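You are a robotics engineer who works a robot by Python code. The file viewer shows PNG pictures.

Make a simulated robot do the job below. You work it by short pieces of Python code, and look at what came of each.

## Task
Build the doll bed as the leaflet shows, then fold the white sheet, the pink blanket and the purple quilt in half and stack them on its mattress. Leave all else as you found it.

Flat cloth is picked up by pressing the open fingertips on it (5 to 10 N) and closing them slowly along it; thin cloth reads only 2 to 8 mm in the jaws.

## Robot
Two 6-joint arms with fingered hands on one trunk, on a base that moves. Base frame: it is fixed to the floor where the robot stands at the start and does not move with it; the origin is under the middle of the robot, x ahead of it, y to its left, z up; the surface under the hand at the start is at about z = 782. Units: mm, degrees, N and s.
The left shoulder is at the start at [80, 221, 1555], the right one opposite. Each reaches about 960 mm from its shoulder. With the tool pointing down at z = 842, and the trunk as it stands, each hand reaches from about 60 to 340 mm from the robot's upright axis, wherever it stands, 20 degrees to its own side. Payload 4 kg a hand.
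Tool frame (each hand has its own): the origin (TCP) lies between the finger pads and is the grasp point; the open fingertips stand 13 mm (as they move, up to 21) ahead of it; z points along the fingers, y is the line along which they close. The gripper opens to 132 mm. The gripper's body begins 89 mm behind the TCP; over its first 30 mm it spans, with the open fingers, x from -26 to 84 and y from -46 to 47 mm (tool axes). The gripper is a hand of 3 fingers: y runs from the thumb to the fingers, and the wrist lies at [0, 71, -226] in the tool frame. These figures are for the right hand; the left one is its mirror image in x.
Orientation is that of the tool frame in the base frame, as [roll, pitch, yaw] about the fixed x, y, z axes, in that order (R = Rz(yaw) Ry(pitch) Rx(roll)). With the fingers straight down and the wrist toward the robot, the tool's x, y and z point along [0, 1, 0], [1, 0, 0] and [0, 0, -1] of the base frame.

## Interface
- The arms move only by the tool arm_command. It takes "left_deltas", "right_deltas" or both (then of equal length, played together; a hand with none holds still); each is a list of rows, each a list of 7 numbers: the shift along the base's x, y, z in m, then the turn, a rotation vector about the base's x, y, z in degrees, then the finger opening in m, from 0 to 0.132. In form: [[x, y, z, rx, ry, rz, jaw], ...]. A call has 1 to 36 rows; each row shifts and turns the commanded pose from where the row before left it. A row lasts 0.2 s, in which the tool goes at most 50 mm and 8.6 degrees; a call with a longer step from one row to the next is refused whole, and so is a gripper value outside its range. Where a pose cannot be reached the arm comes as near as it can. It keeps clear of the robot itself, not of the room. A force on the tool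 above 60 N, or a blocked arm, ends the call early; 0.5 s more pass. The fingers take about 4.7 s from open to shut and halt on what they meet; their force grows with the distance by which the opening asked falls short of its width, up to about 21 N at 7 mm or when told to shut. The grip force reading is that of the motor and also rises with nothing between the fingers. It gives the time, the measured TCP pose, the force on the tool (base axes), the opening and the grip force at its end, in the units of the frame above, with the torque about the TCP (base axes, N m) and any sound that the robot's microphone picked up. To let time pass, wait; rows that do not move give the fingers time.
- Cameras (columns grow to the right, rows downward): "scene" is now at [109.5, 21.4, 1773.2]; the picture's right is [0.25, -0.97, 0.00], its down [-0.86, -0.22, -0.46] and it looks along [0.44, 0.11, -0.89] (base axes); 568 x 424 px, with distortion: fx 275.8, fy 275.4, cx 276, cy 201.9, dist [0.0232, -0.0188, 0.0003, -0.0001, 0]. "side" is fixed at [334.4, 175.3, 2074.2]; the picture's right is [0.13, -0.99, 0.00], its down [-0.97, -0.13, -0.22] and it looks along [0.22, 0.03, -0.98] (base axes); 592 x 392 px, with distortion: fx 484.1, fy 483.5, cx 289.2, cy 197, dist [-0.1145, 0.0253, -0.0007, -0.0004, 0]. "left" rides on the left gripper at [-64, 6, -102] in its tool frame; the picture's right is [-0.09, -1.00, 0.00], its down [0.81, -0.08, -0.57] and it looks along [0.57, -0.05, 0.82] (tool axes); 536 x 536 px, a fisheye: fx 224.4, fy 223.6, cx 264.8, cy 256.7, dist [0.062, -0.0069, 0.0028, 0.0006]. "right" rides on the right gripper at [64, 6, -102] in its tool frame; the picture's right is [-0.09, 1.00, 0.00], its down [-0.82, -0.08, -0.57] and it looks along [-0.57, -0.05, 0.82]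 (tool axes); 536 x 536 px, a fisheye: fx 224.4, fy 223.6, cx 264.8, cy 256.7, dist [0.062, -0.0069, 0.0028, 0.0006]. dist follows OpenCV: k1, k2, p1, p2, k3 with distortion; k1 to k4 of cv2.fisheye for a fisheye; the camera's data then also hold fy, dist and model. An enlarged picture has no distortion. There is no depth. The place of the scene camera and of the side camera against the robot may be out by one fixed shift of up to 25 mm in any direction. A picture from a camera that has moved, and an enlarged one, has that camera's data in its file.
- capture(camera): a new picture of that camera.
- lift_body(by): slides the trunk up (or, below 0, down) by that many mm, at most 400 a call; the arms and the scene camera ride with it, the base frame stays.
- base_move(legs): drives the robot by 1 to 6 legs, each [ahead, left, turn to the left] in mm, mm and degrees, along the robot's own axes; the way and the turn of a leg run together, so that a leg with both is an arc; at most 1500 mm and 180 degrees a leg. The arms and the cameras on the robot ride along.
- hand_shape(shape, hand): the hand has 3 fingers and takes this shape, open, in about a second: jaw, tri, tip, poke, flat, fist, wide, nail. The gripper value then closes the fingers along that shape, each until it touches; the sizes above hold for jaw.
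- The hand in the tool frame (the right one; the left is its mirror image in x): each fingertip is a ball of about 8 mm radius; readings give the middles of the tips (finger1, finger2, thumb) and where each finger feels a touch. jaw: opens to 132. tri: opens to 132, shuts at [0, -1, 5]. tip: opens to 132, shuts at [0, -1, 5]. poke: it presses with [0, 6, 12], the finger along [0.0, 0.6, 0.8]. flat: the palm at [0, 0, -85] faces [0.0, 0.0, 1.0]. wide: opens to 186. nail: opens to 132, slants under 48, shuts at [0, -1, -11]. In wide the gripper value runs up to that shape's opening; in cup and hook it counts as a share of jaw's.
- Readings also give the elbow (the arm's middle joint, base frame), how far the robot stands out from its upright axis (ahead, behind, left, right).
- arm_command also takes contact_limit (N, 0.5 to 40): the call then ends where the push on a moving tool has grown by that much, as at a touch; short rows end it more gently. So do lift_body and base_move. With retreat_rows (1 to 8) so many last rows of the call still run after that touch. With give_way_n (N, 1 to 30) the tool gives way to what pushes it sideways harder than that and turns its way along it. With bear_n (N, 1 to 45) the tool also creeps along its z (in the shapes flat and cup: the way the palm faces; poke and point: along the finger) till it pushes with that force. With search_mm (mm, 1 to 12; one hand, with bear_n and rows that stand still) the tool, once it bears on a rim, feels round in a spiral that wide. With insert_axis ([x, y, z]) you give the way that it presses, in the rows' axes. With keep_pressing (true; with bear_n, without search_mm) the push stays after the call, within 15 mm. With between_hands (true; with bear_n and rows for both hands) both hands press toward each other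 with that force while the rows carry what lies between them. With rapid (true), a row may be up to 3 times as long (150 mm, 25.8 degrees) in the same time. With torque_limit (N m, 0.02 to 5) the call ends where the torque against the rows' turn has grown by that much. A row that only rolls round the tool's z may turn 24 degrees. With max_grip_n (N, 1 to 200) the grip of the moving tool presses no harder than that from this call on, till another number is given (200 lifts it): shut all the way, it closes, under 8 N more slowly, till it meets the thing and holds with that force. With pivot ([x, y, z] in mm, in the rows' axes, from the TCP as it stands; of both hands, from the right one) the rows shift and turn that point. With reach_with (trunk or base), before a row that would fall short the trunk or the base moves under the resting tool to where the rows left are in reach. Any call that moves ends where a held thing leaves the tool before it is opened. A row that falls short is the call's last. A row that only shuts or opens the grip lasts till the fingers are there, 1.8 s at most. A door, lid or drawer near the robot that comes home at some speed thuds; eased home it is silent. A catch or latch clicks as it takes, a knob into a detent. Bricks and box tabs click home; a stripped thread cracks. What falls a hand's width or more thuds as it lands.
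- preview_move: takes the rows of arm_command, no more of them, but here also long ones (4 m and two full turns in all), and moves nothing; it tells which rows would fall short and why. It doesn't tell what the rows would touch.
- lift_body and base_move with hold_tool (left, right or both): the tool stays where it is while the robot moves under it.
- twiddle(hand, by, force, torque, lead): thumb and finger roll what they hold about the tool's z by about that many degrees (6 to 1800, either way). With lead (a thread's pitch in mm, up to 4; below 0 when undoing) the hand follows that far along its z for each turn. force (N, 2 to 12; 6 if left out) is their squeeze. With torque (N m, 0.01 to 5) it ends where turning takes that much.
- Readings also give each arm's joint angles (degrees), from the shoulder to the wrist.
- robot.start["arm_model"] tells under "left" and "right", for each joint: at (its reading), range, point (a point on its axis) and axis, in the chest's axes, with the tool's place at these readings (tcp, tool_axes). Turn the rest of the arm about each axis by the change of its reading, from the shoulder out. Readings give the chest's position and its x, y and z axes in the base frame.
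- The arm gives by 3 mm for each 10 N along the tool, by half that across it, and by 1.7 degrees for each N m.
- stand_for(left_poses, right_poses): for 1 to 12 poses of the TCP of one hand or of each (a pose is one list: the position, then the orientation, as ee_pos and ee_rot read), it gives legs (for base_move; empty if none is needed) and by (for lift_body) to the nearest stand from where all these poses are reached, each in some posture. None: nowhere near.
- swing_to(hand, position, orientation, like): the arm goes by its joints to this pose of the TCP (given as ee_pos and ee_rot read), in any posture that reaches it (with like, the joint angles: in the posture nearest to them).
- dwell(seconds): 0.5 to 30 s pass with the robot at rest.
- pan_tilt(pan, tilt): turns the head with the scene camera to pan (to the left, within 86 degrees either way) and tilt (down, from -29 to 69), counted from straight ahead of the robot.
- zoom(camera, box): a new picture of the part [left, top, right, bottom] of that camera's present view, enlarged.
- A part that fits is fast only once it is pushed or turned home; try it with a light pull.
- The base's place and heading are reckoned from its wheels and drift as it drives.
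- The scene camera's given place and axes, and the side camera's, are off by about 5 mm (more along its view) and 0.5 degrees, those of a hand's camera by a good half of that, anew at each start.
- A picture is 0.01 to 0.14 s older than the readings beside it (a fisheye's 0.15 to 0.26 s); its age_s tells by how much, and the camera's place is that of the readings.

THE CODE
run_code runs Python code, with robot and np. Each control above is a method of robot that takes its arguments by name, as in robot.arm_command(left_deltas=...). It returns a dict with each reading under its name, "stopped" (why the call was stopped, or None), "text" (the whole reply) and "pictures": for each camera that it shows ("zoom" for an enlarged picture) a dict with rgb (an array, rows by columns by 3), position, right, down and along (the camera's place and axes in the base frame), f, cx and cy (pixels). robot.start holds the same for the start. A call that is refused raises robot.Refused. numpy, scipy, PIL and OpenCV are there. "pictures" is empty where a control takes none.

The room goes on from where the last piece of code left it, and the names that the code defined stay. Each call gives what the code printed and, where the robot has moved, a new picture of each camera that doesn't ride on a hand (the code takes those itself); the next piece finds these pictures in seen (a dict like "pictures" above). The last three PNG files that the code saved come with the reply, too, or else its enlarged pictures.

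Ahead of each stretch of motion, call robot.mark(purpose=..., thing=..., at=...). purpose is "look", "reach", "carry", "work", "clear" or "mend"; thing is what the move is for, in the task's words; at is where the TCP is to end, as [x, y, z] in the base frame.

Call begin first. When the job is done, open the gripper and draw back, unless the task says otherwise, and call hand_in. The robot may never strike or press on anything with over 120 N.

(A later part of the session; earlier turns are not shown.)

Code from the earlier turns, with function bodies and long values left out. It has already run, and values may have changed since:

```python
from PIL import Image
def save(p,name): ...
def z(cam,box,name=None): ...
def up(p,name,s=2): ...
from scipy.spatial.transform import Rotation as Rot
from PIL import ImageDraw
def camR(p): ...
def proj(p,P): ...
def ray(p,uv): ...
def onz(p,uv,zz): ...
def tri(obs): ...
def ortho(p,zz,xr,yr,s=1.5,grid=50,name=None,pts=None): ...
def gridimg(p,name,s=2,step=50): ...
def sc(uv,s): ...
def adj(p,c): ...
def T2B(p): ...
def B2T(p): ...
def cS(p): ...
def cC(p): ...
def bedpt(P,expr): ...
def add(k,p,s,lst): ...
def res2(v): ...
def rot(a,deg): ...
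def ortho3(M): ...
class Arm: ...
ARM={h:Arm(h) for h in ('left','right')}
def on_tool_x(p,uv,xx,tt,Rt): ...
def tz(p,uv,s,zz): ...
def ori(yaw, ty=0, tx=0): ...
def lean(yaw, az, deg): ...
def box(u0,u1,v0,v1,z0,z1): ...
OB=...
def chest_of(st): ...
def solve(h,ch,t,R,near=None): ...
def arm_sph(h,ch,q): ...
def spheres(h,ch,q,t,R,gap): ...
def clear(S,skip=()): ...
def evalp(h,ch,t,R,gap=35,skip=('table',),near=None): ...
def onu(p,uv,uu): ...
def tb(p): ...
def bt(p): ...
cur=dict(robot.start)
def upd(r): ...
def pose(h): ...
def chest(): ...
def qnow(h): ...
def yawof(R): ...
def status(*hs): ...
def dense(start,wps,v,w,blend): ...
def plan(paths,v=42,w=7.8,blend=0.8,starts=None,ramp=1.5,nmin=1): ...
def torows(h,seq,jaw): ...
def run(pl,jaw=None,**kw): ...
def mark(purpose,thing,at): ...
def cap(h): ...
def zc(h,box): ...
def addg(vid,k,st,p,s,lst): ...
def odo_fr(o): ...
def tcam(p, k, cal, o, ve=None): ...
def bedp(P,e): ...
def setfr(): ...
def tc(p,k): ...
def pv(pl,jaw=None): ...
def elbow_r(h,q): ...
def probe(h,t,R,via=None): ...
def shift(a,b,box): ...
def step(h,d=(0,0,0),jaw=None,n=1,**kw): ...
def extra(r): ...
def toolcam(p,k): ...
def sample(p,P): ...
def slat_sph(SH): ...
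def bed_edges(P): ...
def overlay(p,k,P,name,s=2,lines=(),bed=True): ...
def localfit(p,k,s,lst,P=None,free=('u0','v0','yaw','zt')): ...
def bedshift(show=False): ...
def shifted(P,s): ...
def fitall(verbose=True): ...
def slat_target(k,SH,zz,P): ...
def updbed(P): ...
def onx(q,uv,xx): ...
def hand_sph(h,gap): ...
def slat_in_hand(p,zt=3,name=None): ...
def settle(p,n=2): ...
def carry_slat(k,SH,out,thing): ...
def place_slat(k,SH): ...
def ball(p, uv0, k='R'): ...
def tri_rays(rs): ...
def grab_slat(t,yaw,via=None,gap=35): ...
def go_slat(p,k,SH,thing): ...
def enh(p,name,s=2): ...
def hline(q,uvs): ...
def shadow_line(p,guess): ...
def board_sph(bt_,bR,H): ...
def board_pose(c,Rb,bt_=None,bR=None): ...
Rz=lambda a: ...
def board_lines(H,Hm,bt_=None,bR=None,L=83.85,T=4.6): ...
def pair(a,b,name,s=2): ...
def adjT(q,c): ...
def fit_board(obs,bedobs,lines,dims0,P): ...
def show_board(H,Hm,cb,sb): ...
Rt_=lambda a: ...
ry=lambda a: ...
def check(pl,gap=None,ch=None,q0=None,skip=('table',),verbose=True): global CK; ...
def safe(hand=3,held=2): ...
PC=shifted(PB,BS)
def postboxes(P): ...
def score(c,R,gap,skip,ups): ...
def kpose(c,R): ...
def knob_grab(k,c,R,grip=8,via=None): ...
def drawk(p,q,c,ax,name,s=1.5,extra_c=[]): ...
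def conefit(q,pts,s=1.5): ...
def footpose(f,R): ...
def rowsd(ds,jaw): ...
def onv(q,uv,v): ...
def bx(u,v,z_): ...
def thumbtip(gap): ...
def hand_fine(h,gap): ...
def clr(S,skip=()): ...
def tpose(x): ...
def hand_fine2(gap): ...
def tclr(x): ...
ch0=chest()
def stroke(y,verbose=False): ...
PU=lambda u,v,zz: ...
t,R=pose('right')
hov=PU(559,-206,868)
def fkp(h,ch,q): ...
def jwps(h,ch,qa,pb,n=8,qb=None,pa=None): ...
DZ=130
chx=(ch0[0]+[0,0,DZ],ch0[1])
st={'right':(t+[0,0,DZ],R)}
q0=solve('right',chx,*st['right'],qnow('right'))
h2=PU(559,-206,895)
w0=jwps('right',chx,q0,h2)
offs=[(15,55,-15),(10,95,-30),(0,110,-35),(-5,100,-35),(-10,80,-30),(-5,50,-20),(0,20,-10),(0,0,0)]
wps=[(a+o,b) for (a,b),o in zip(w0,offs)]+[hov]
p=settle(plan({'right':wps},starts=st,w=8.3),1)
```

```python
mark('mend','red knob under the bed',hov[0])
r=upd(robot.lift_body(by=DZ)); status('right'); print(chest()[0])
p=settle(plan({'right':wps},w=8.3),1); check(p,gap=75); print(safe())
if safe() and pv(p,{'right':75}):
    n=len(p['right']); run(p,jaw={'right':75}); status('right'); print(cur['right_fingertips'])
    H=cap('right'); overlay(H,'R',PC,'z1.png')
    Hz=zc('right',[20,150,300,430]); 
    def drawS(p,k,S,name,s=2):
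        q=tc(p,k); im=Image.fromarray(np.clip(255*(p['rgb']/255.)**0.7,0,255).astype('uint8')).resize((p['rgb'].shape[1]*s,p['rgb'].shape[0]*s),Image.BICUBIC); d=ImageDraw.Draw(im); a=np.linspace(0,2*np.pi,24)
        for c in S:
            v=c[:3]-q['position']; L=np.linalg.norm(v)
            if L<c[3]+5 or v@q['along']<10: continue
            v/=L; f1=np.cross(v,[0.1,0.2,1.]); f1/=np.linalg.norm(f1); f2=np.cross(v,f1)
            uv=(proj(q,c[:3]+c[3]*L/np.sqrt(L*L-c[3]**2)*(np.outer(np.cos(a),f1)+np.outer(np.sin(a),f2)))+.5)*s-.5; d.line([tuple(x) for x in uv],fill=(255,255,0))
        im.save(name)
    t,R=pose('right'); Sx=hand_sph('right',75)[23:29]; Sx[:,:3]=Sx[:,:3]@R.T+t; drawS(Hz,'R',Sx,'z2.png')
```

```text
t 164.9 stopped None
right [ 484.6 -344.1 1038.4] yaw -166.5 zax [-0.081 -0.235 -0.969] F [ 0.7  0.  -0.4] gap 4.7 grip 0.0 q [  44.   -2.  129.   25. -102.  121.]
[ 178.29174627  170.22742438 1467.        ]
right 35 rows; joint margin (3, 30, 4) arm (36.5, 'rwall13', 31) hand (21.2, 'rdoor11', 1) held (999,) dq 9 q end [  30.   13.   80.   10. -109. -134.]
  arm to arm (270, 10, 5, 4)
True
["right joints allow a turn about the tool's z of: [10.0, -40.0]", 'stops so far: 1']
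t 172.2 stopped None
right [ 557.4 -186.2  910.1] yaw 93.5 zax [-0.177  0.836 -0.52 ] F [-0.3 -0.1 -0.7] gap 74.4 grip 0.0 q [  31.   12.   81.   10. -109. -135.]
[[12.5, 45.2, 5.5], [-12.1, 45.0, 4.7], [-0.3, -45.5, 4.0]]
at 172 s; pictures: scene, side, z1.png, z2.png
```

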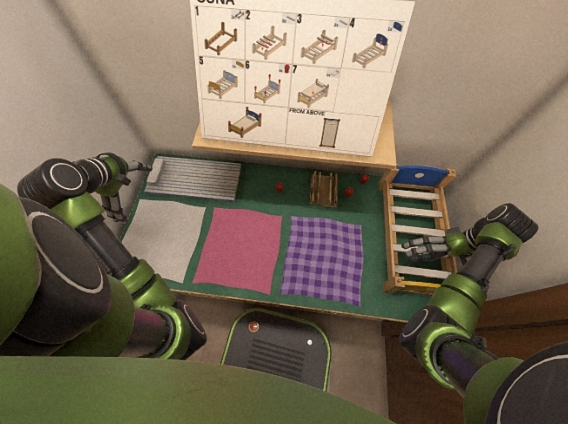

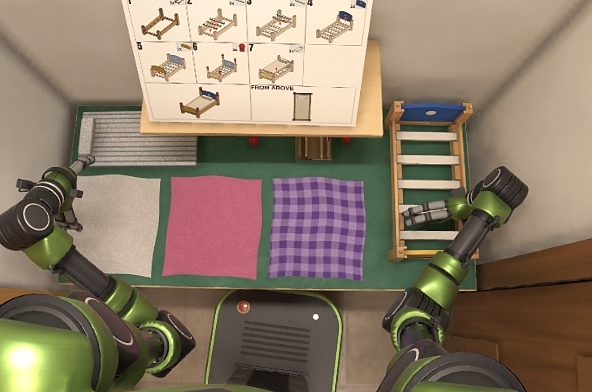

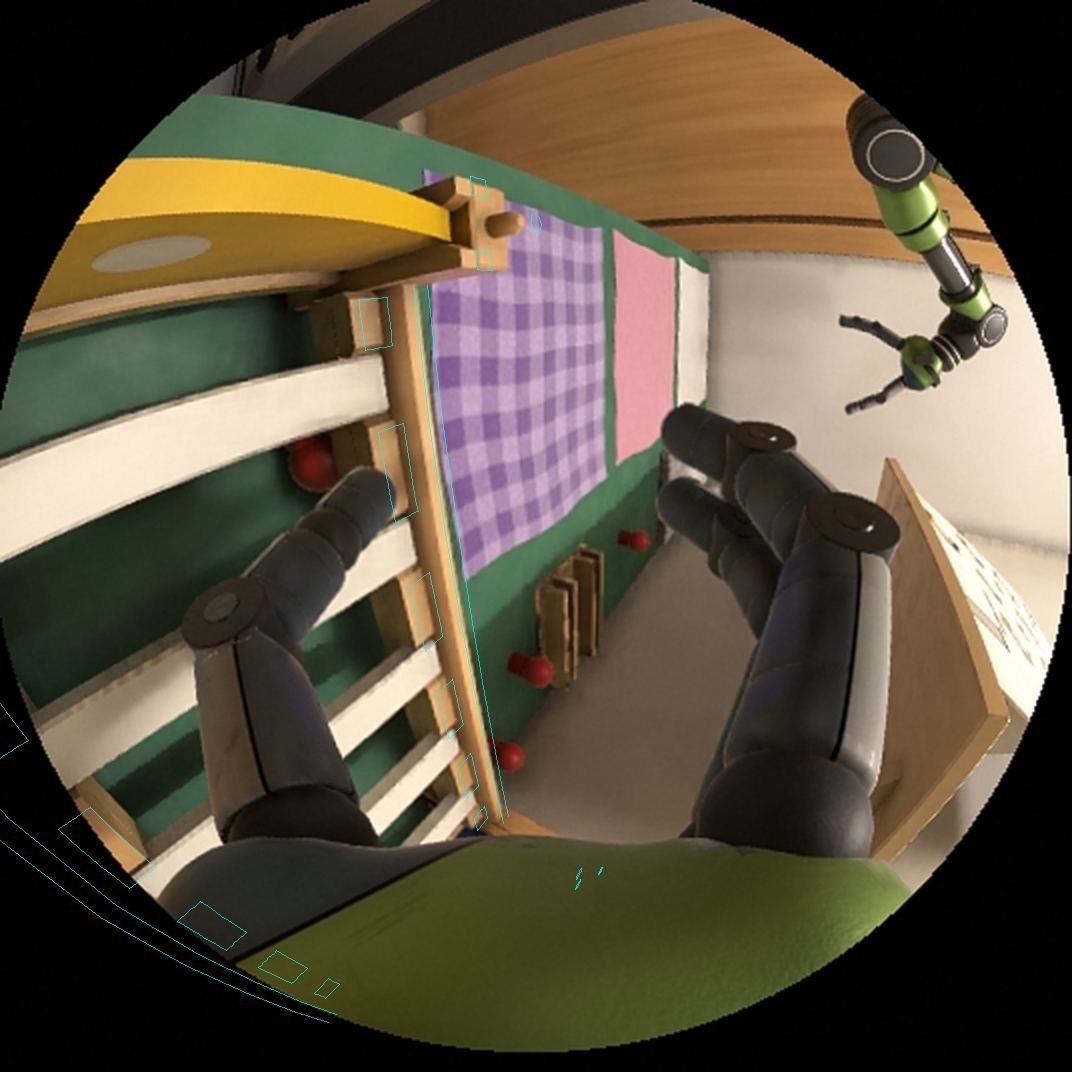

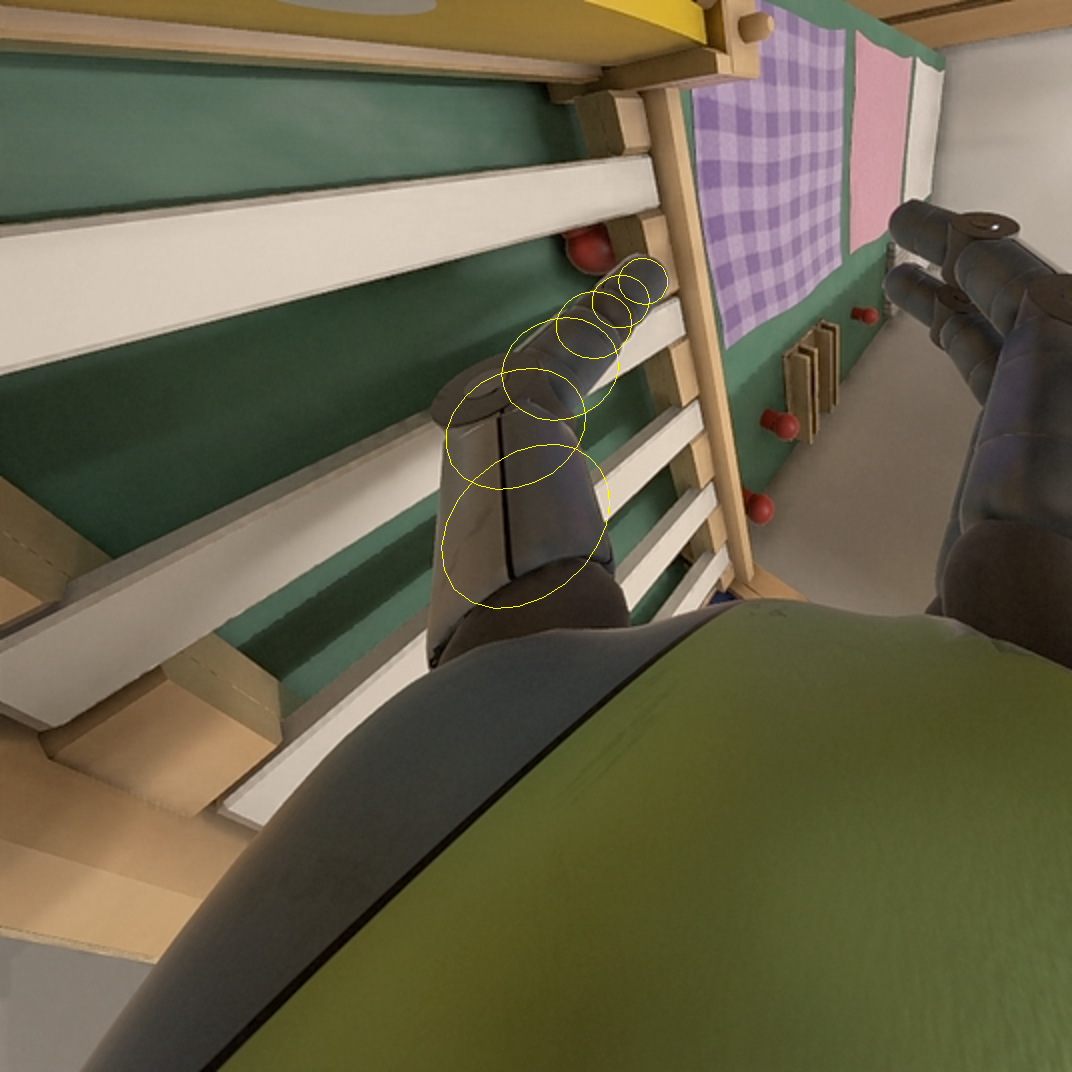

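```python
H=zc('right',[90,60,290,360]); overlay(H,'R',PC,'z1.png')
qt=toolcam(Hz,'R')
for uv,x in [((487,398),12.5),((487,398),11),((432,412),12),((432,660),12)]:
    d=ray(qt,sc(uv,2)); print((qt['position']+d*(x-qt['position'][0])/d[0]).round(1))
S=z('side',[390,165,530,265]); t,R=pose('right'); Sx=hand_fine2(75); Sx[:,:3]=Sx[:,:3]@R.T+t; drawS(S,'S',Sx[list(range(29))+list(range(-12,0))],'z2.png')
```

```text
[ 12.5 -54.5 -55.3]
[ 11.  -56.3 -53.9]
[ 12.  -64.5 -57.5]
[ 12.  -35.6 -92.3]
at 172 s; pictures: z1.png, z2.png
```

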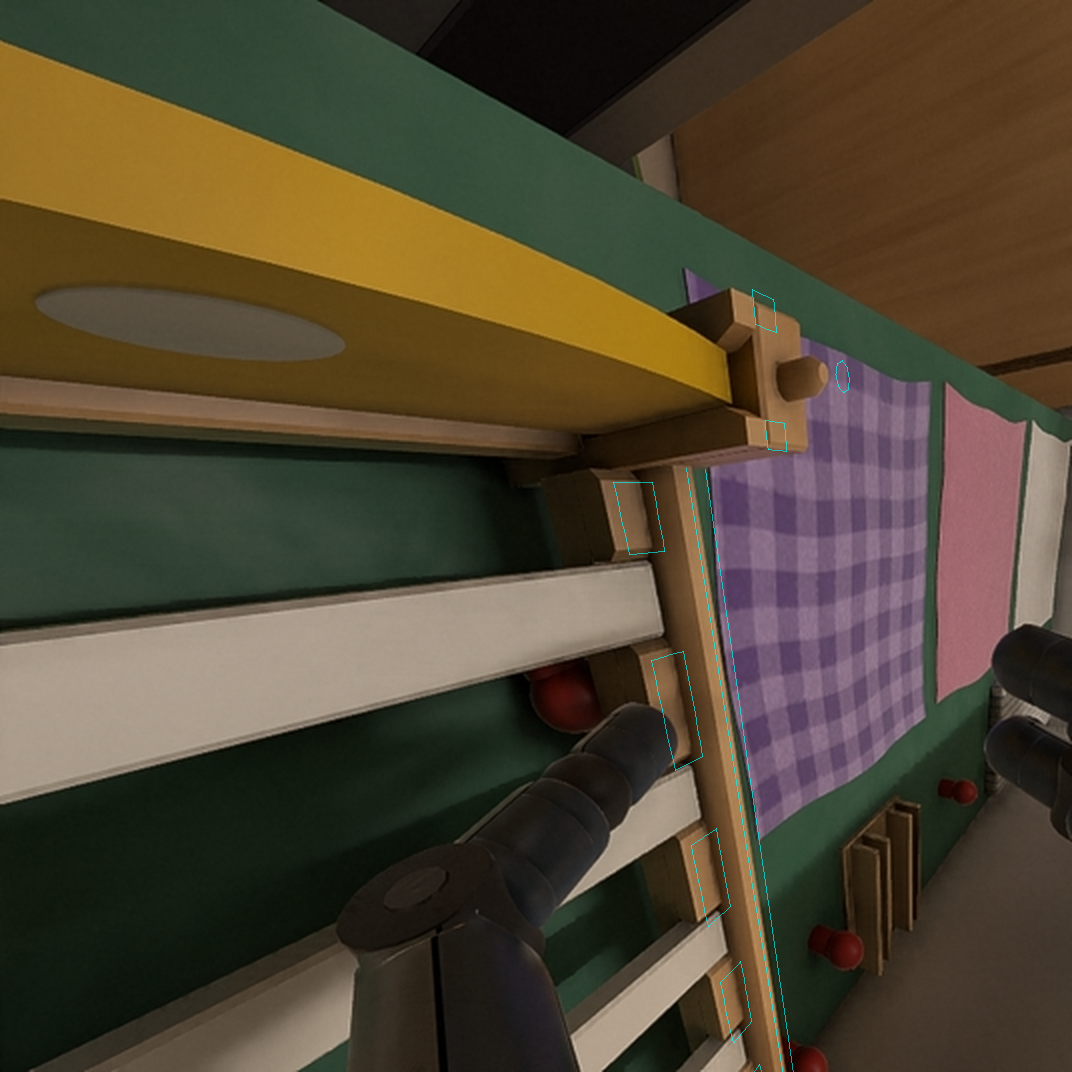

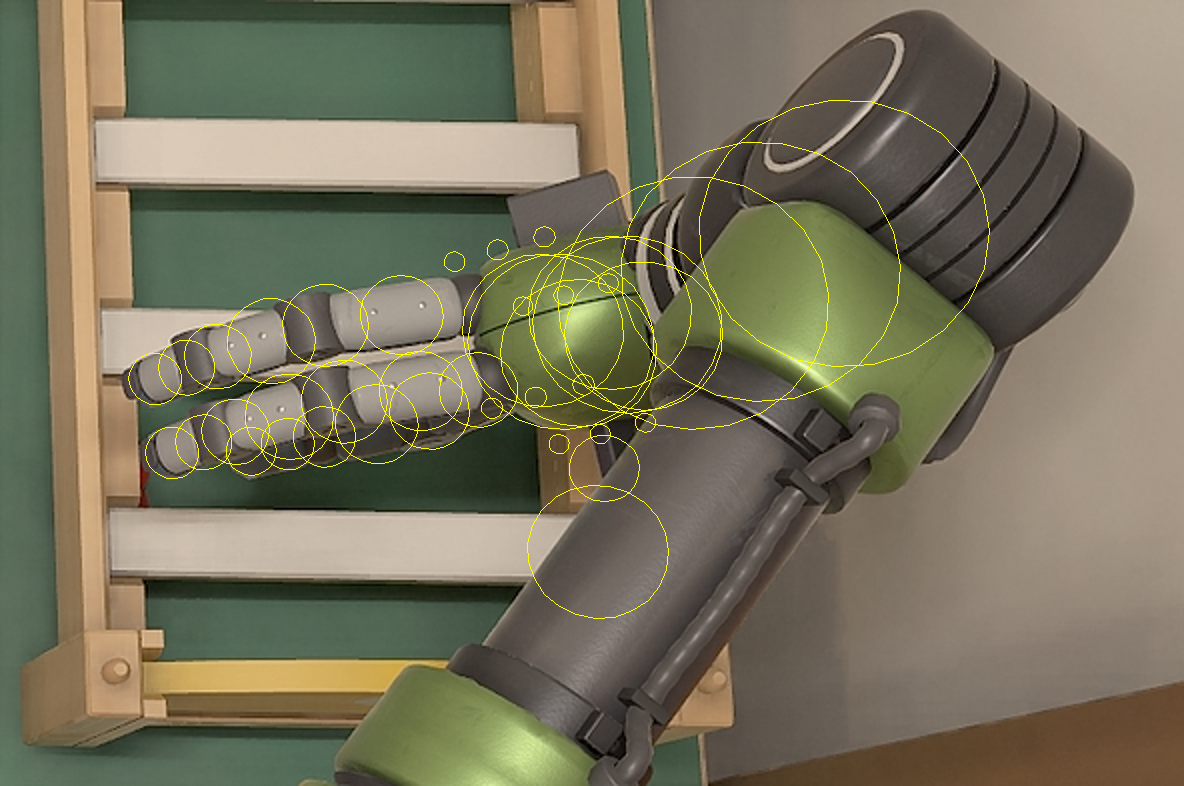

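```python
p=settle(plan({'right':[PU(559,-204,797)]},v=16),2); check(p,gap=75); print(safe(hand=2))
run(p); status('right'); t,R=pose('right'); print('tip',(t+R@np.array(cur['right_fingertips'][2])).round(1))
H=zc('right',[90,60,290,360]); overlay(H,'R',PC,'z1.png')
S=z('side',[390,165,530,265]); up(S,'z2.png',2)
```

```text
right 8 rows; joint margin (7, 0, 4) arm (35.8, 'rwall13', 0) hand (4.4, 'sl128', 5) held (999,) dq 3 q end [  30.   14.   66.   10.  -96. -136.]
  arm to arm (322, 0, 0, 0)
True
["right joints allow a turn about the tool's z of: [70.0, -40.0]", 'stops so far: 1']
t 174.0 stopped None
right [ 558.4 -183.2  838.5] yaw 93.9 zax [-0.189  0.83  -0.524] F [-0.5 -0.6 -0.5] gap 74.4 grip 0.1 q [  30.   14.   66.   10.  -96. -137.]
tip [ 559.5 -203.8  797.8]
at 174 s; pictures: scene, side, z1.png, z2.png
```

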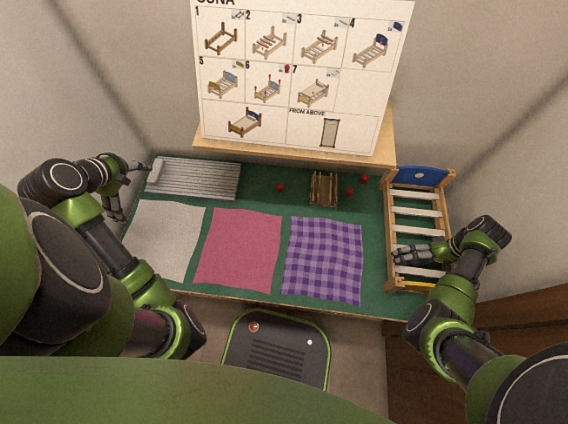

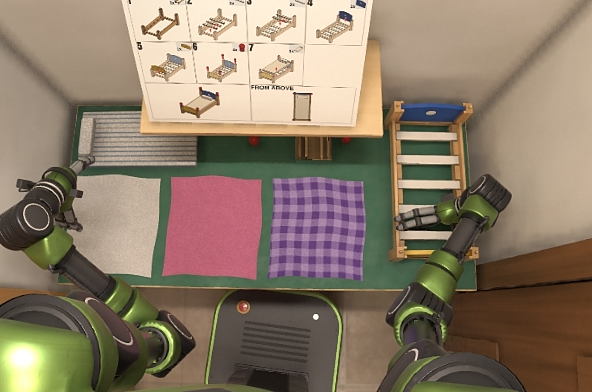

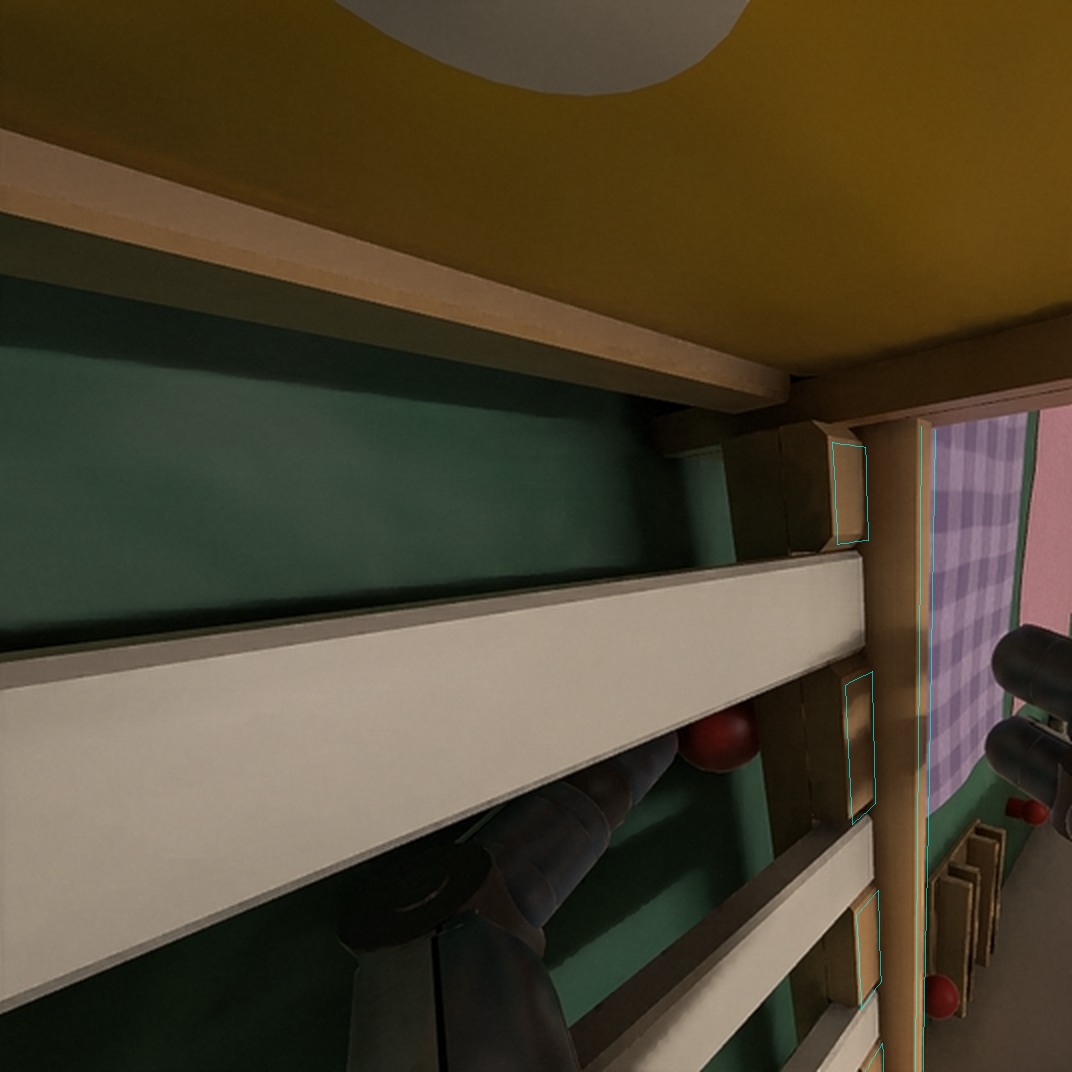

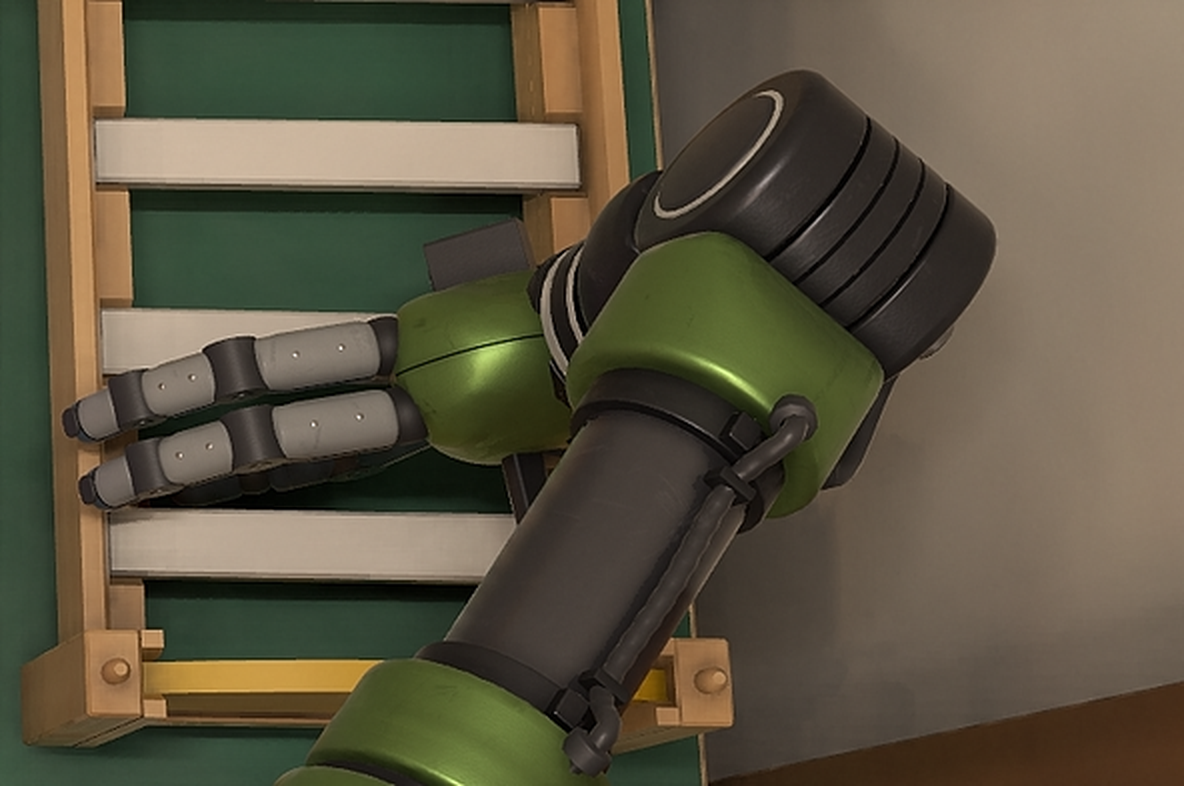

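```python
q=tc(H,'R'); n,a=conefit(q,[(678,740),(690,762),(720,772),(748,763),(758,748)],2); print(q['position']+n*(797.9-q['position'][2])/n[2],q['position']+n*13.6/np.sin(a))
r=upd(robot.arm_command(right_deltas=rowsd([(-0.5,4,-2),(-0.5,4,-1),(0,4,0),(0,4,0),(0,4,0),(0,0,0),(0,0,0)],75),contact_limit=5)); status('right'); print(extra(r))
t,R=pose('right'); print('tip',(t+R@np.array(cur['right_fingertips'][2])).round(1))
H=zc('right',[90,60,290,360]); overlay(H,'R',PC,'z1.png')
S=z('side',[375,190,455,250]); up(S,'z2.png',2)
```

```text
[ 565.22518985 -178.18040347  797.9       ] [ 573.09841232 -163.44481852  781.89725771]
t 175.6 stopped None
right [ 557.4 -162.8  835.6] yaw 93.8 zax [-0.188  0.831 -0.524] F [-0.5 -0.2 -0.8] gap 74.4 grip 0.1 q [  28.   12.   69.   10.  -96. -135.]
['left_mean force: [0.37, 0.15, 0.3]', 'right_mean force: [-0.34, -0.22, -0.62]']
tip [ 558.5 -183.5  794.9]
at 176 s; pictures: scene, side, z1.png, z2.png
```

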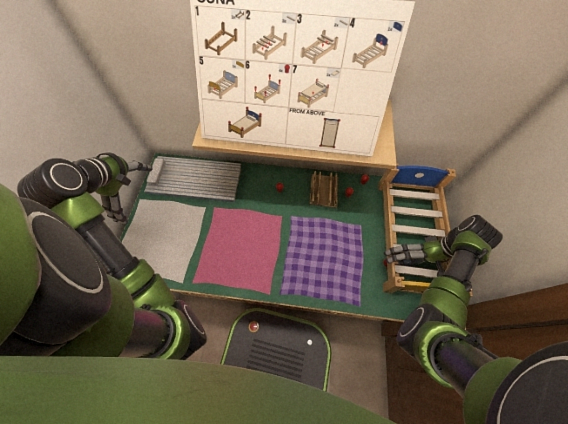

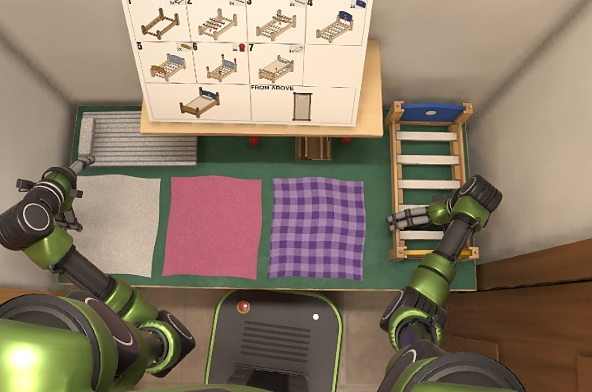

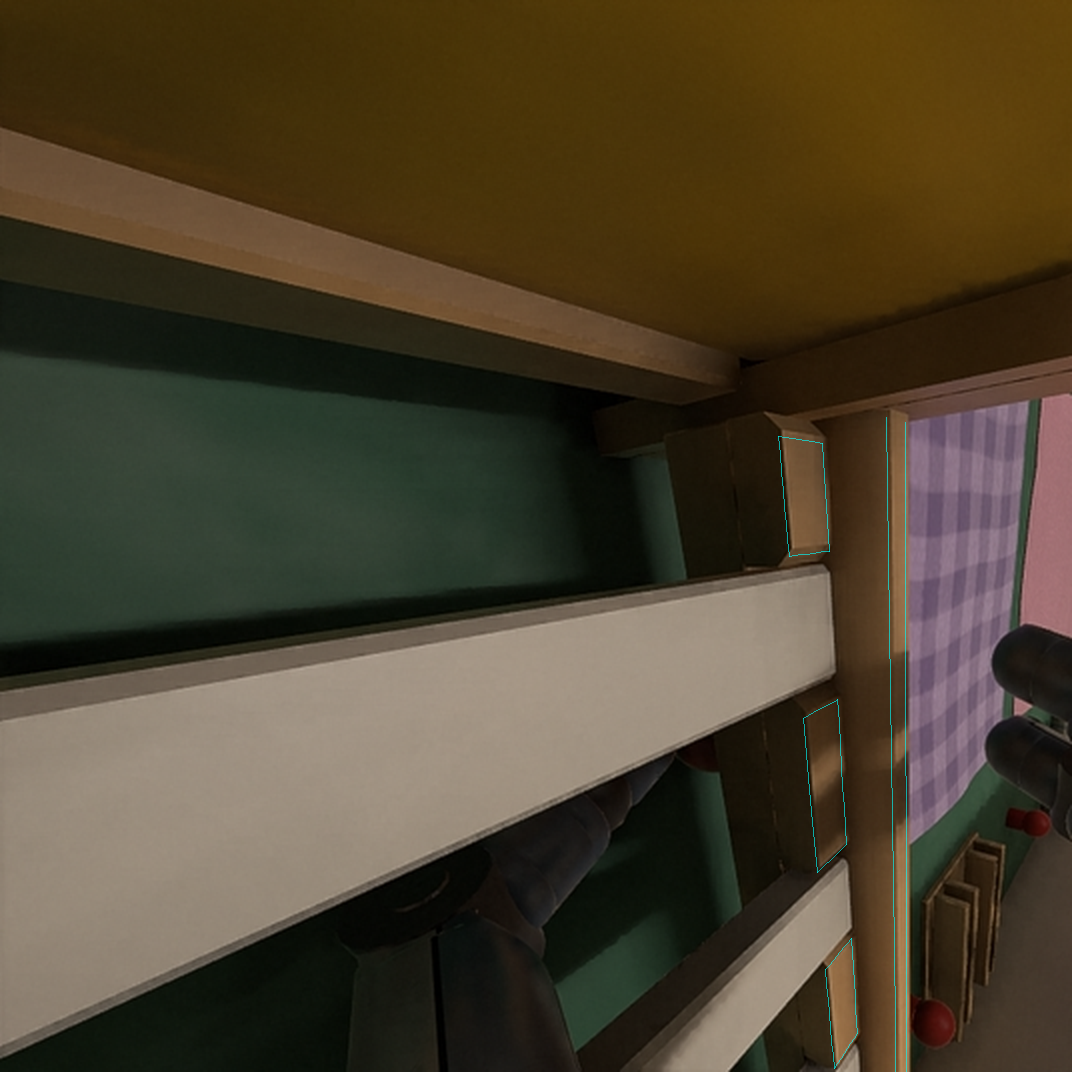

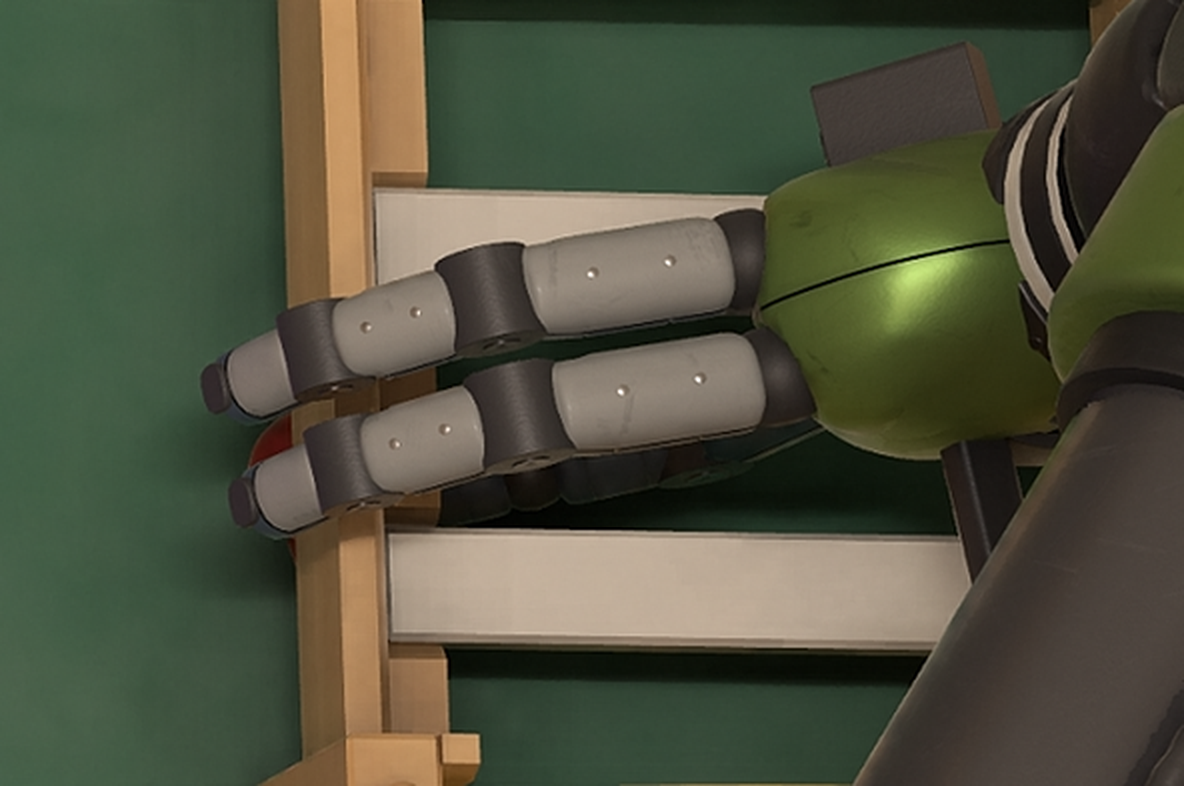

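```python
r=upd(robot.arm_command(right_deltas=rowsd([(0,24,-0.4),(0,0,0),(0,0,0)],75))); status('right'); print(extra(r))
t,R=pose('right'); print('tip',(t+R@np.array(cur['right_fingertips'][2])).round(1))
import time; time.sleep(2)
H=zc('right',[90,60,290,360]); overlay(H,'R',PC,'z1.png')
S=z('side',[350,200,430,260]); up(S,'z2.png',2)
```

```text
t 176.4 stopped None
right [ 557.3 -139.2  835.7] yaw 93.9 zax [-0.189  0.829 -0.526] F [-0.6 -0.3 -0.9] gap 74.4 grip 0.1 q [  26.   10.   72.   11.  -97. -132.]
['left_mean force: [0.53, 0.18, 0.31]', 'right_mean force: [-0.27, -0.02, -0.47]']
tip [ 558.5 -159.9  795. ]
at 177 s; pictures: scene, side, z1.png, z2.png
```

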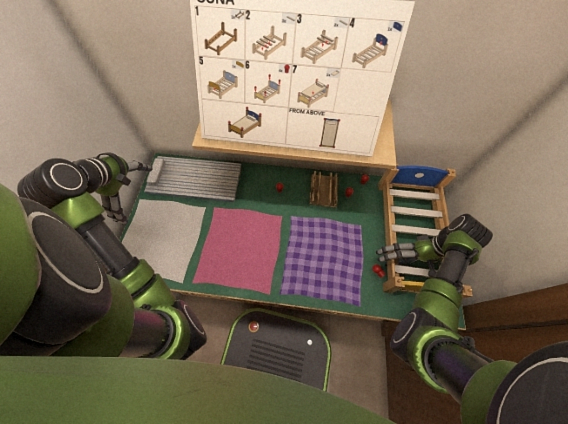

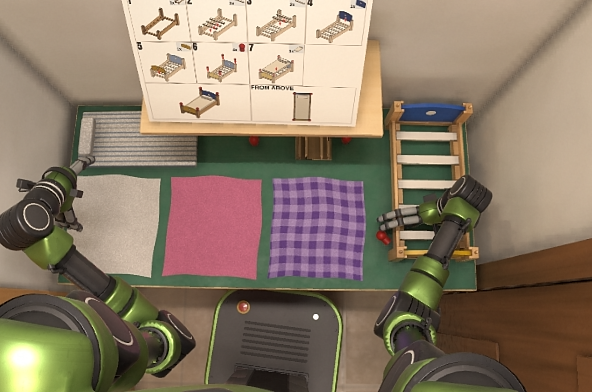

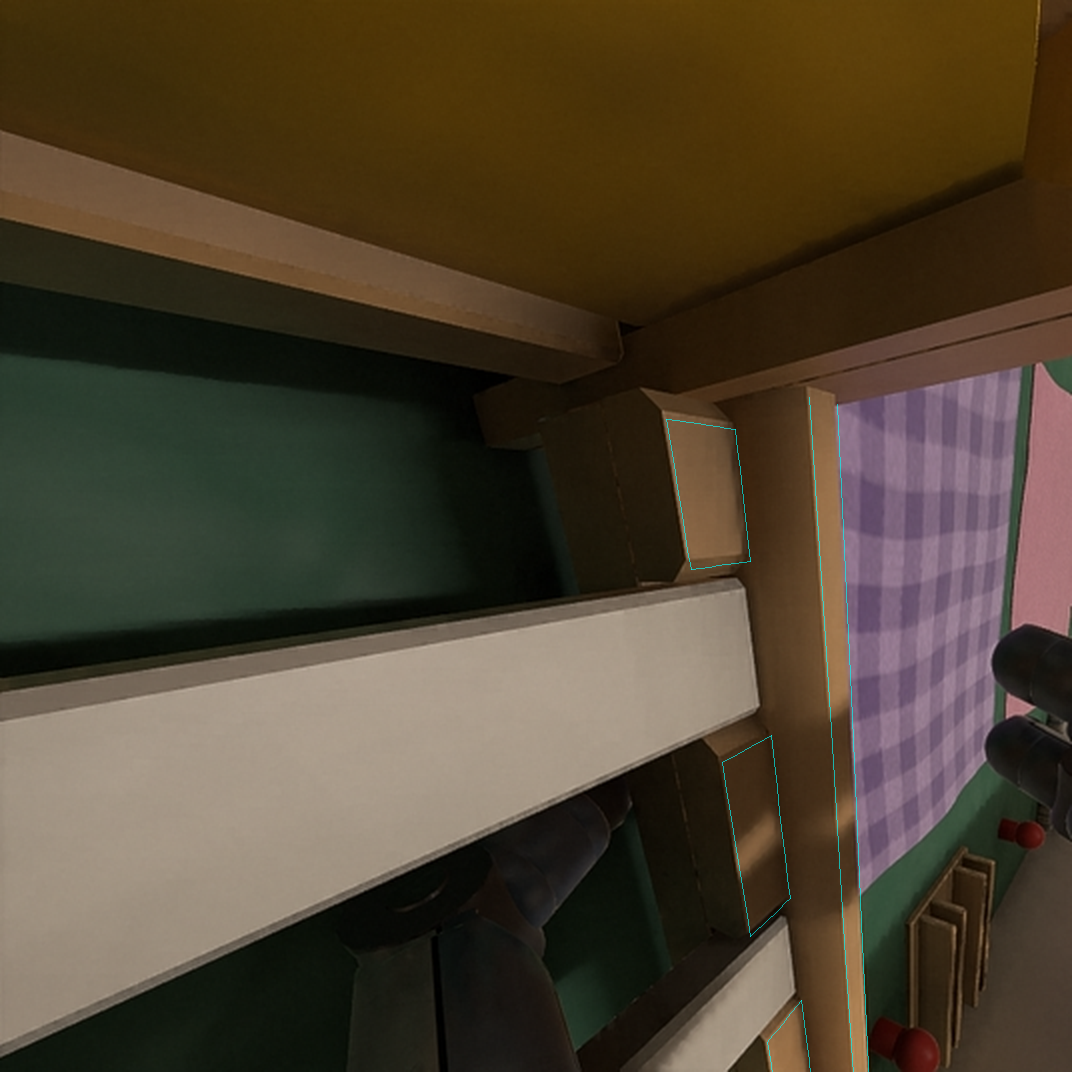

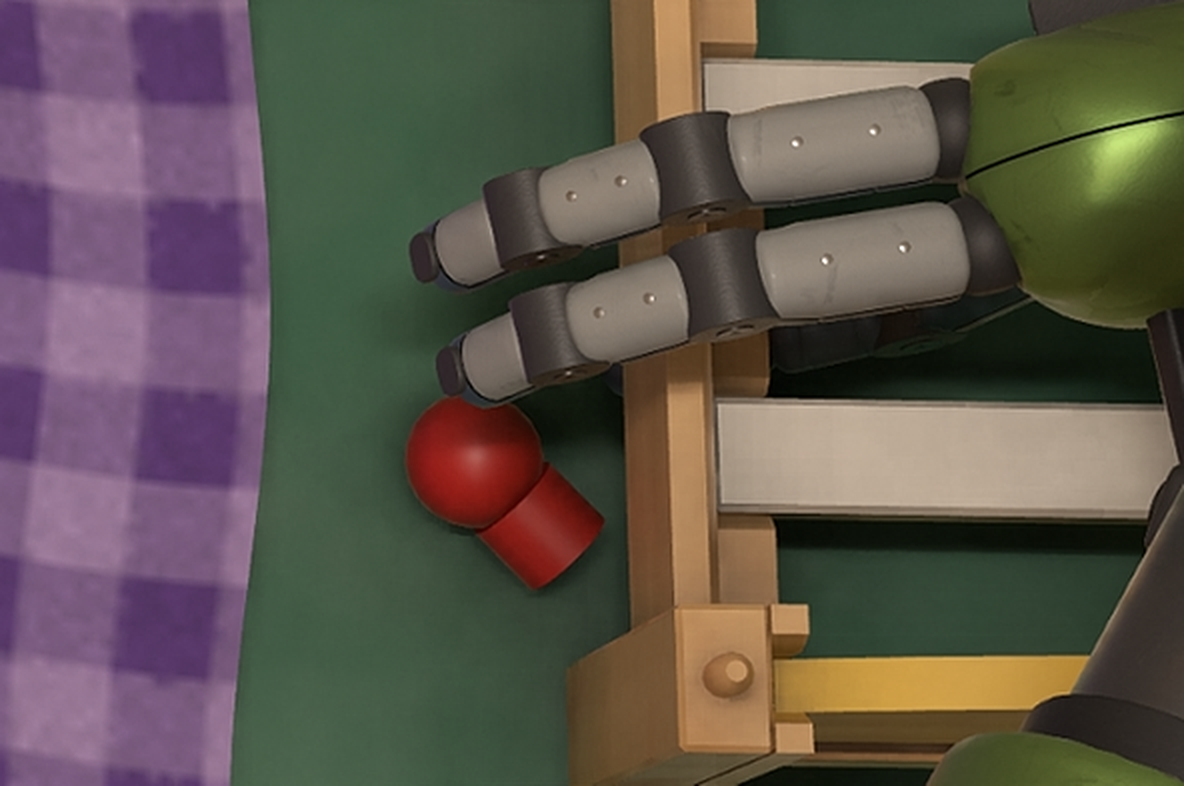

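```python
S=z('side',[368,222,398,252]); q=tc(S,'S'); up(S,'z1.png',2)
Cz=z('scene',[362,255,398,285]); up(Cz,'z2.png',2)
b=ball(S,proj(q,[541,-124,798]),'S'); print(b, b[0]+b[1]*(797.9-b[0][2])/b[1][2])
im=ortho(q,795,(505,565),(-160,-100),s=14,grid=10); im.save('z3.png')
```

```text
(array([ 347.42976937,  118.64528161, 2073.14431396]), array([ 0.14389293, -0.18543468, -0.9720642 ]), np.float64(0.010284569290655236), np.float64(0.40643863179074446)) [ 536.20190536 -124.62519959  797.9       ]
at 177 s; pictures: z1.png, z2.png, z3.png
```

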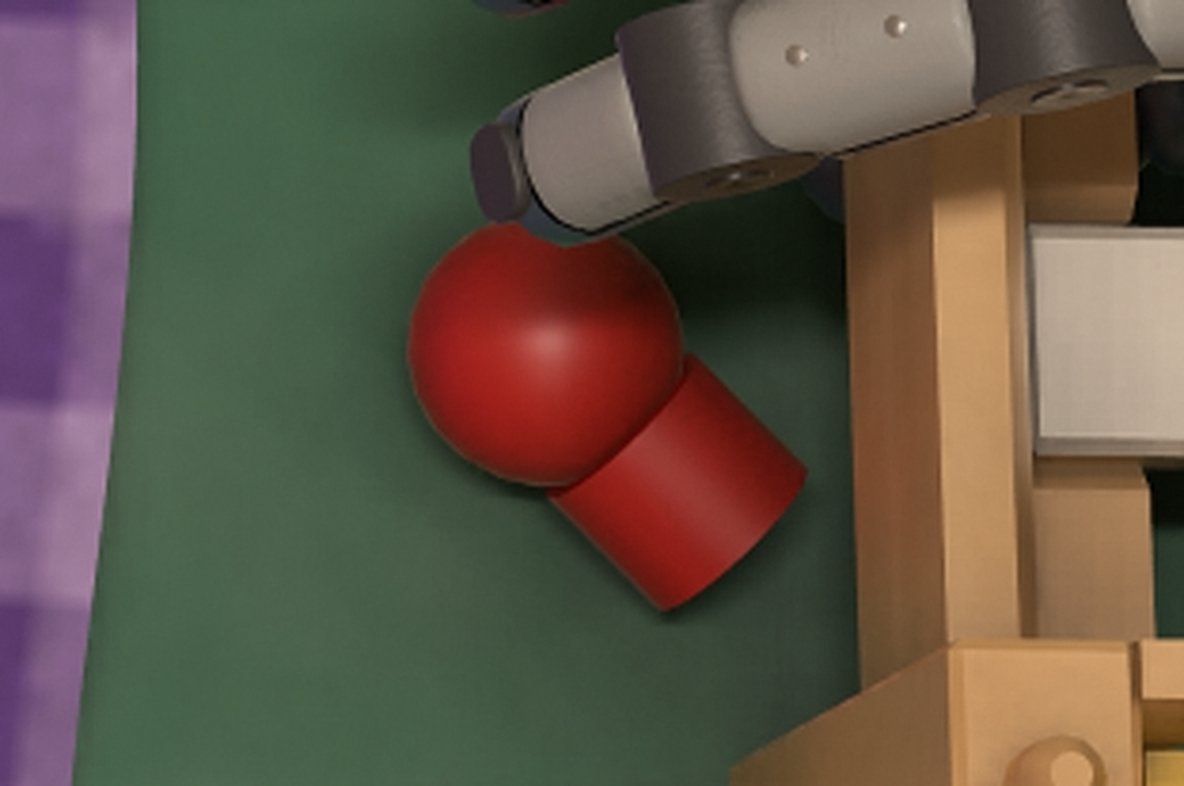

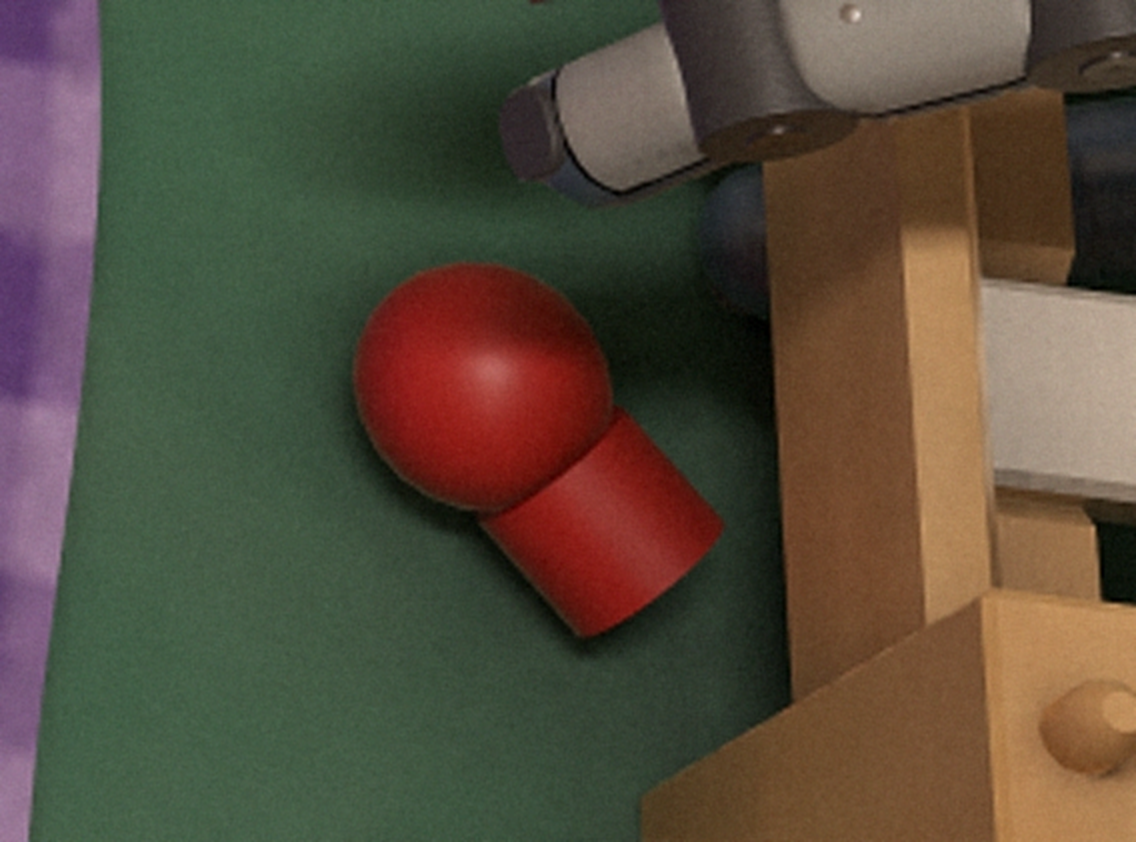

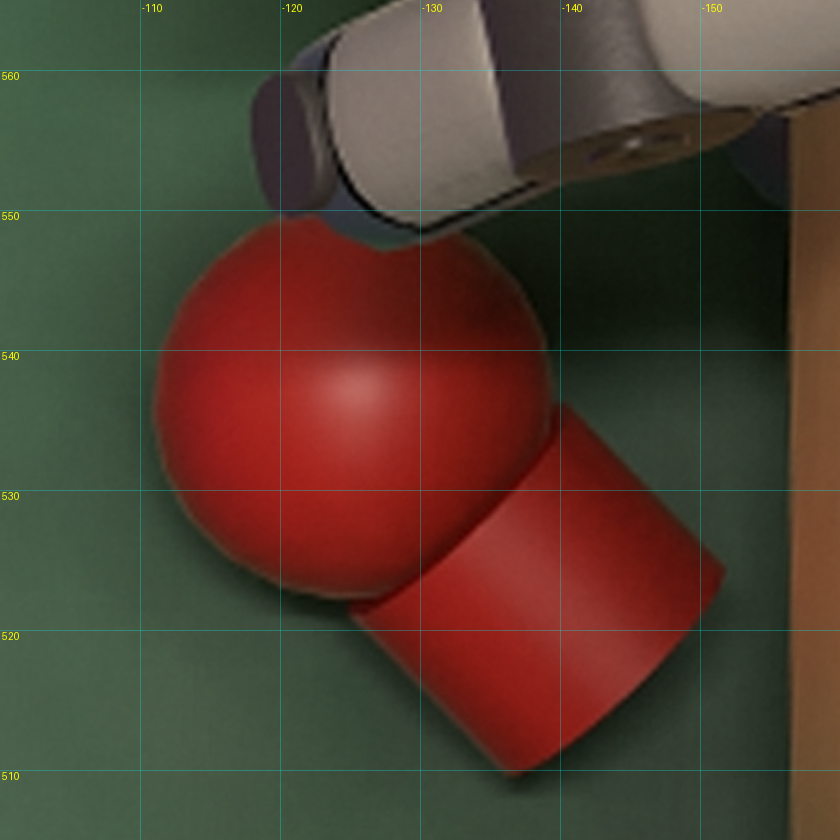

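```python
KC=np.array([536.0,-124.6,798.0]); az=np.radians(45.3); el=np.radians(6.6); KA=np.array([np.cos(az)*np.cos(el),np.sin(az)*np.cos(el),np.sin(el)])
def pickR(sg,al,be):
    ah=np.array([np.cos(az),np.sin(az),0]); zz=-np.array([0,0,1.])*np.cos(np.radians(al))-ah*np.sin(np.radians(al)); y=sg*np.cross([0,0,1.],ah); x=np.cross(y,zz)
    return Rot.from_rotvec(KA*np.radians(be)).as_matrix()@np.array([x,y,zz]).T
def pickT(R,off,upz=0):
    xs=np.sign(R[:,0]@KA); g=np.array([xs*off,1.0,5.0+upz]); return KC-R@g,g
def clrh(t,R,gap,skip=(),fine=True):
    S=hand_fine('right',gap); S[:,:3]=S[:,:3]@R.T+t; return clr(S,skip)
chs={dz:(ch0[0]+[0,0,dz],ch0[1]) for dz in (130,60,0,-80)}
for sg in (1,-1):
  for al in (0,12,24):
    for be in (-24,-12,0,12,24):
        R=pickR(sg,al,be); t,g=pickT(R,3,1)
        c=min(clrh(t-R[:,2]*d,R,36,('table',)) for d in (0,15,35)); tb_=clrh(t,R,36,[k for k in OB if k!='table'])[0]
        if c[0]<-3: continue
        s=[]
        for dz,cx in chs.items():
            q=solve('right',cx,t,R); s.append(None if q is None else (round(ARM['right'].margin(q)),round(q[6]),round(clear(arm_sph('right',cx,q))[0])))
        print(sg,al,be,'yaw',round(yawof(R)),round(c[0],1),c[1],'table',round(tb_,1),s)
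```

```text
Traceback (most recent call last):
  File "code116", line 18, in <module>
    q=solve('right',cx,t,R); s.append(None if q is None else (round(ARM['right'].margin(q)),round(q[6]),round(clear(arm_sph('right',cx,q))[0])))
                                                                                                  ~^^^
IndexError: index 6 is out of bounds for axis 0 with size 6
at 177 s; pictures: none, as the robot has not moved
```

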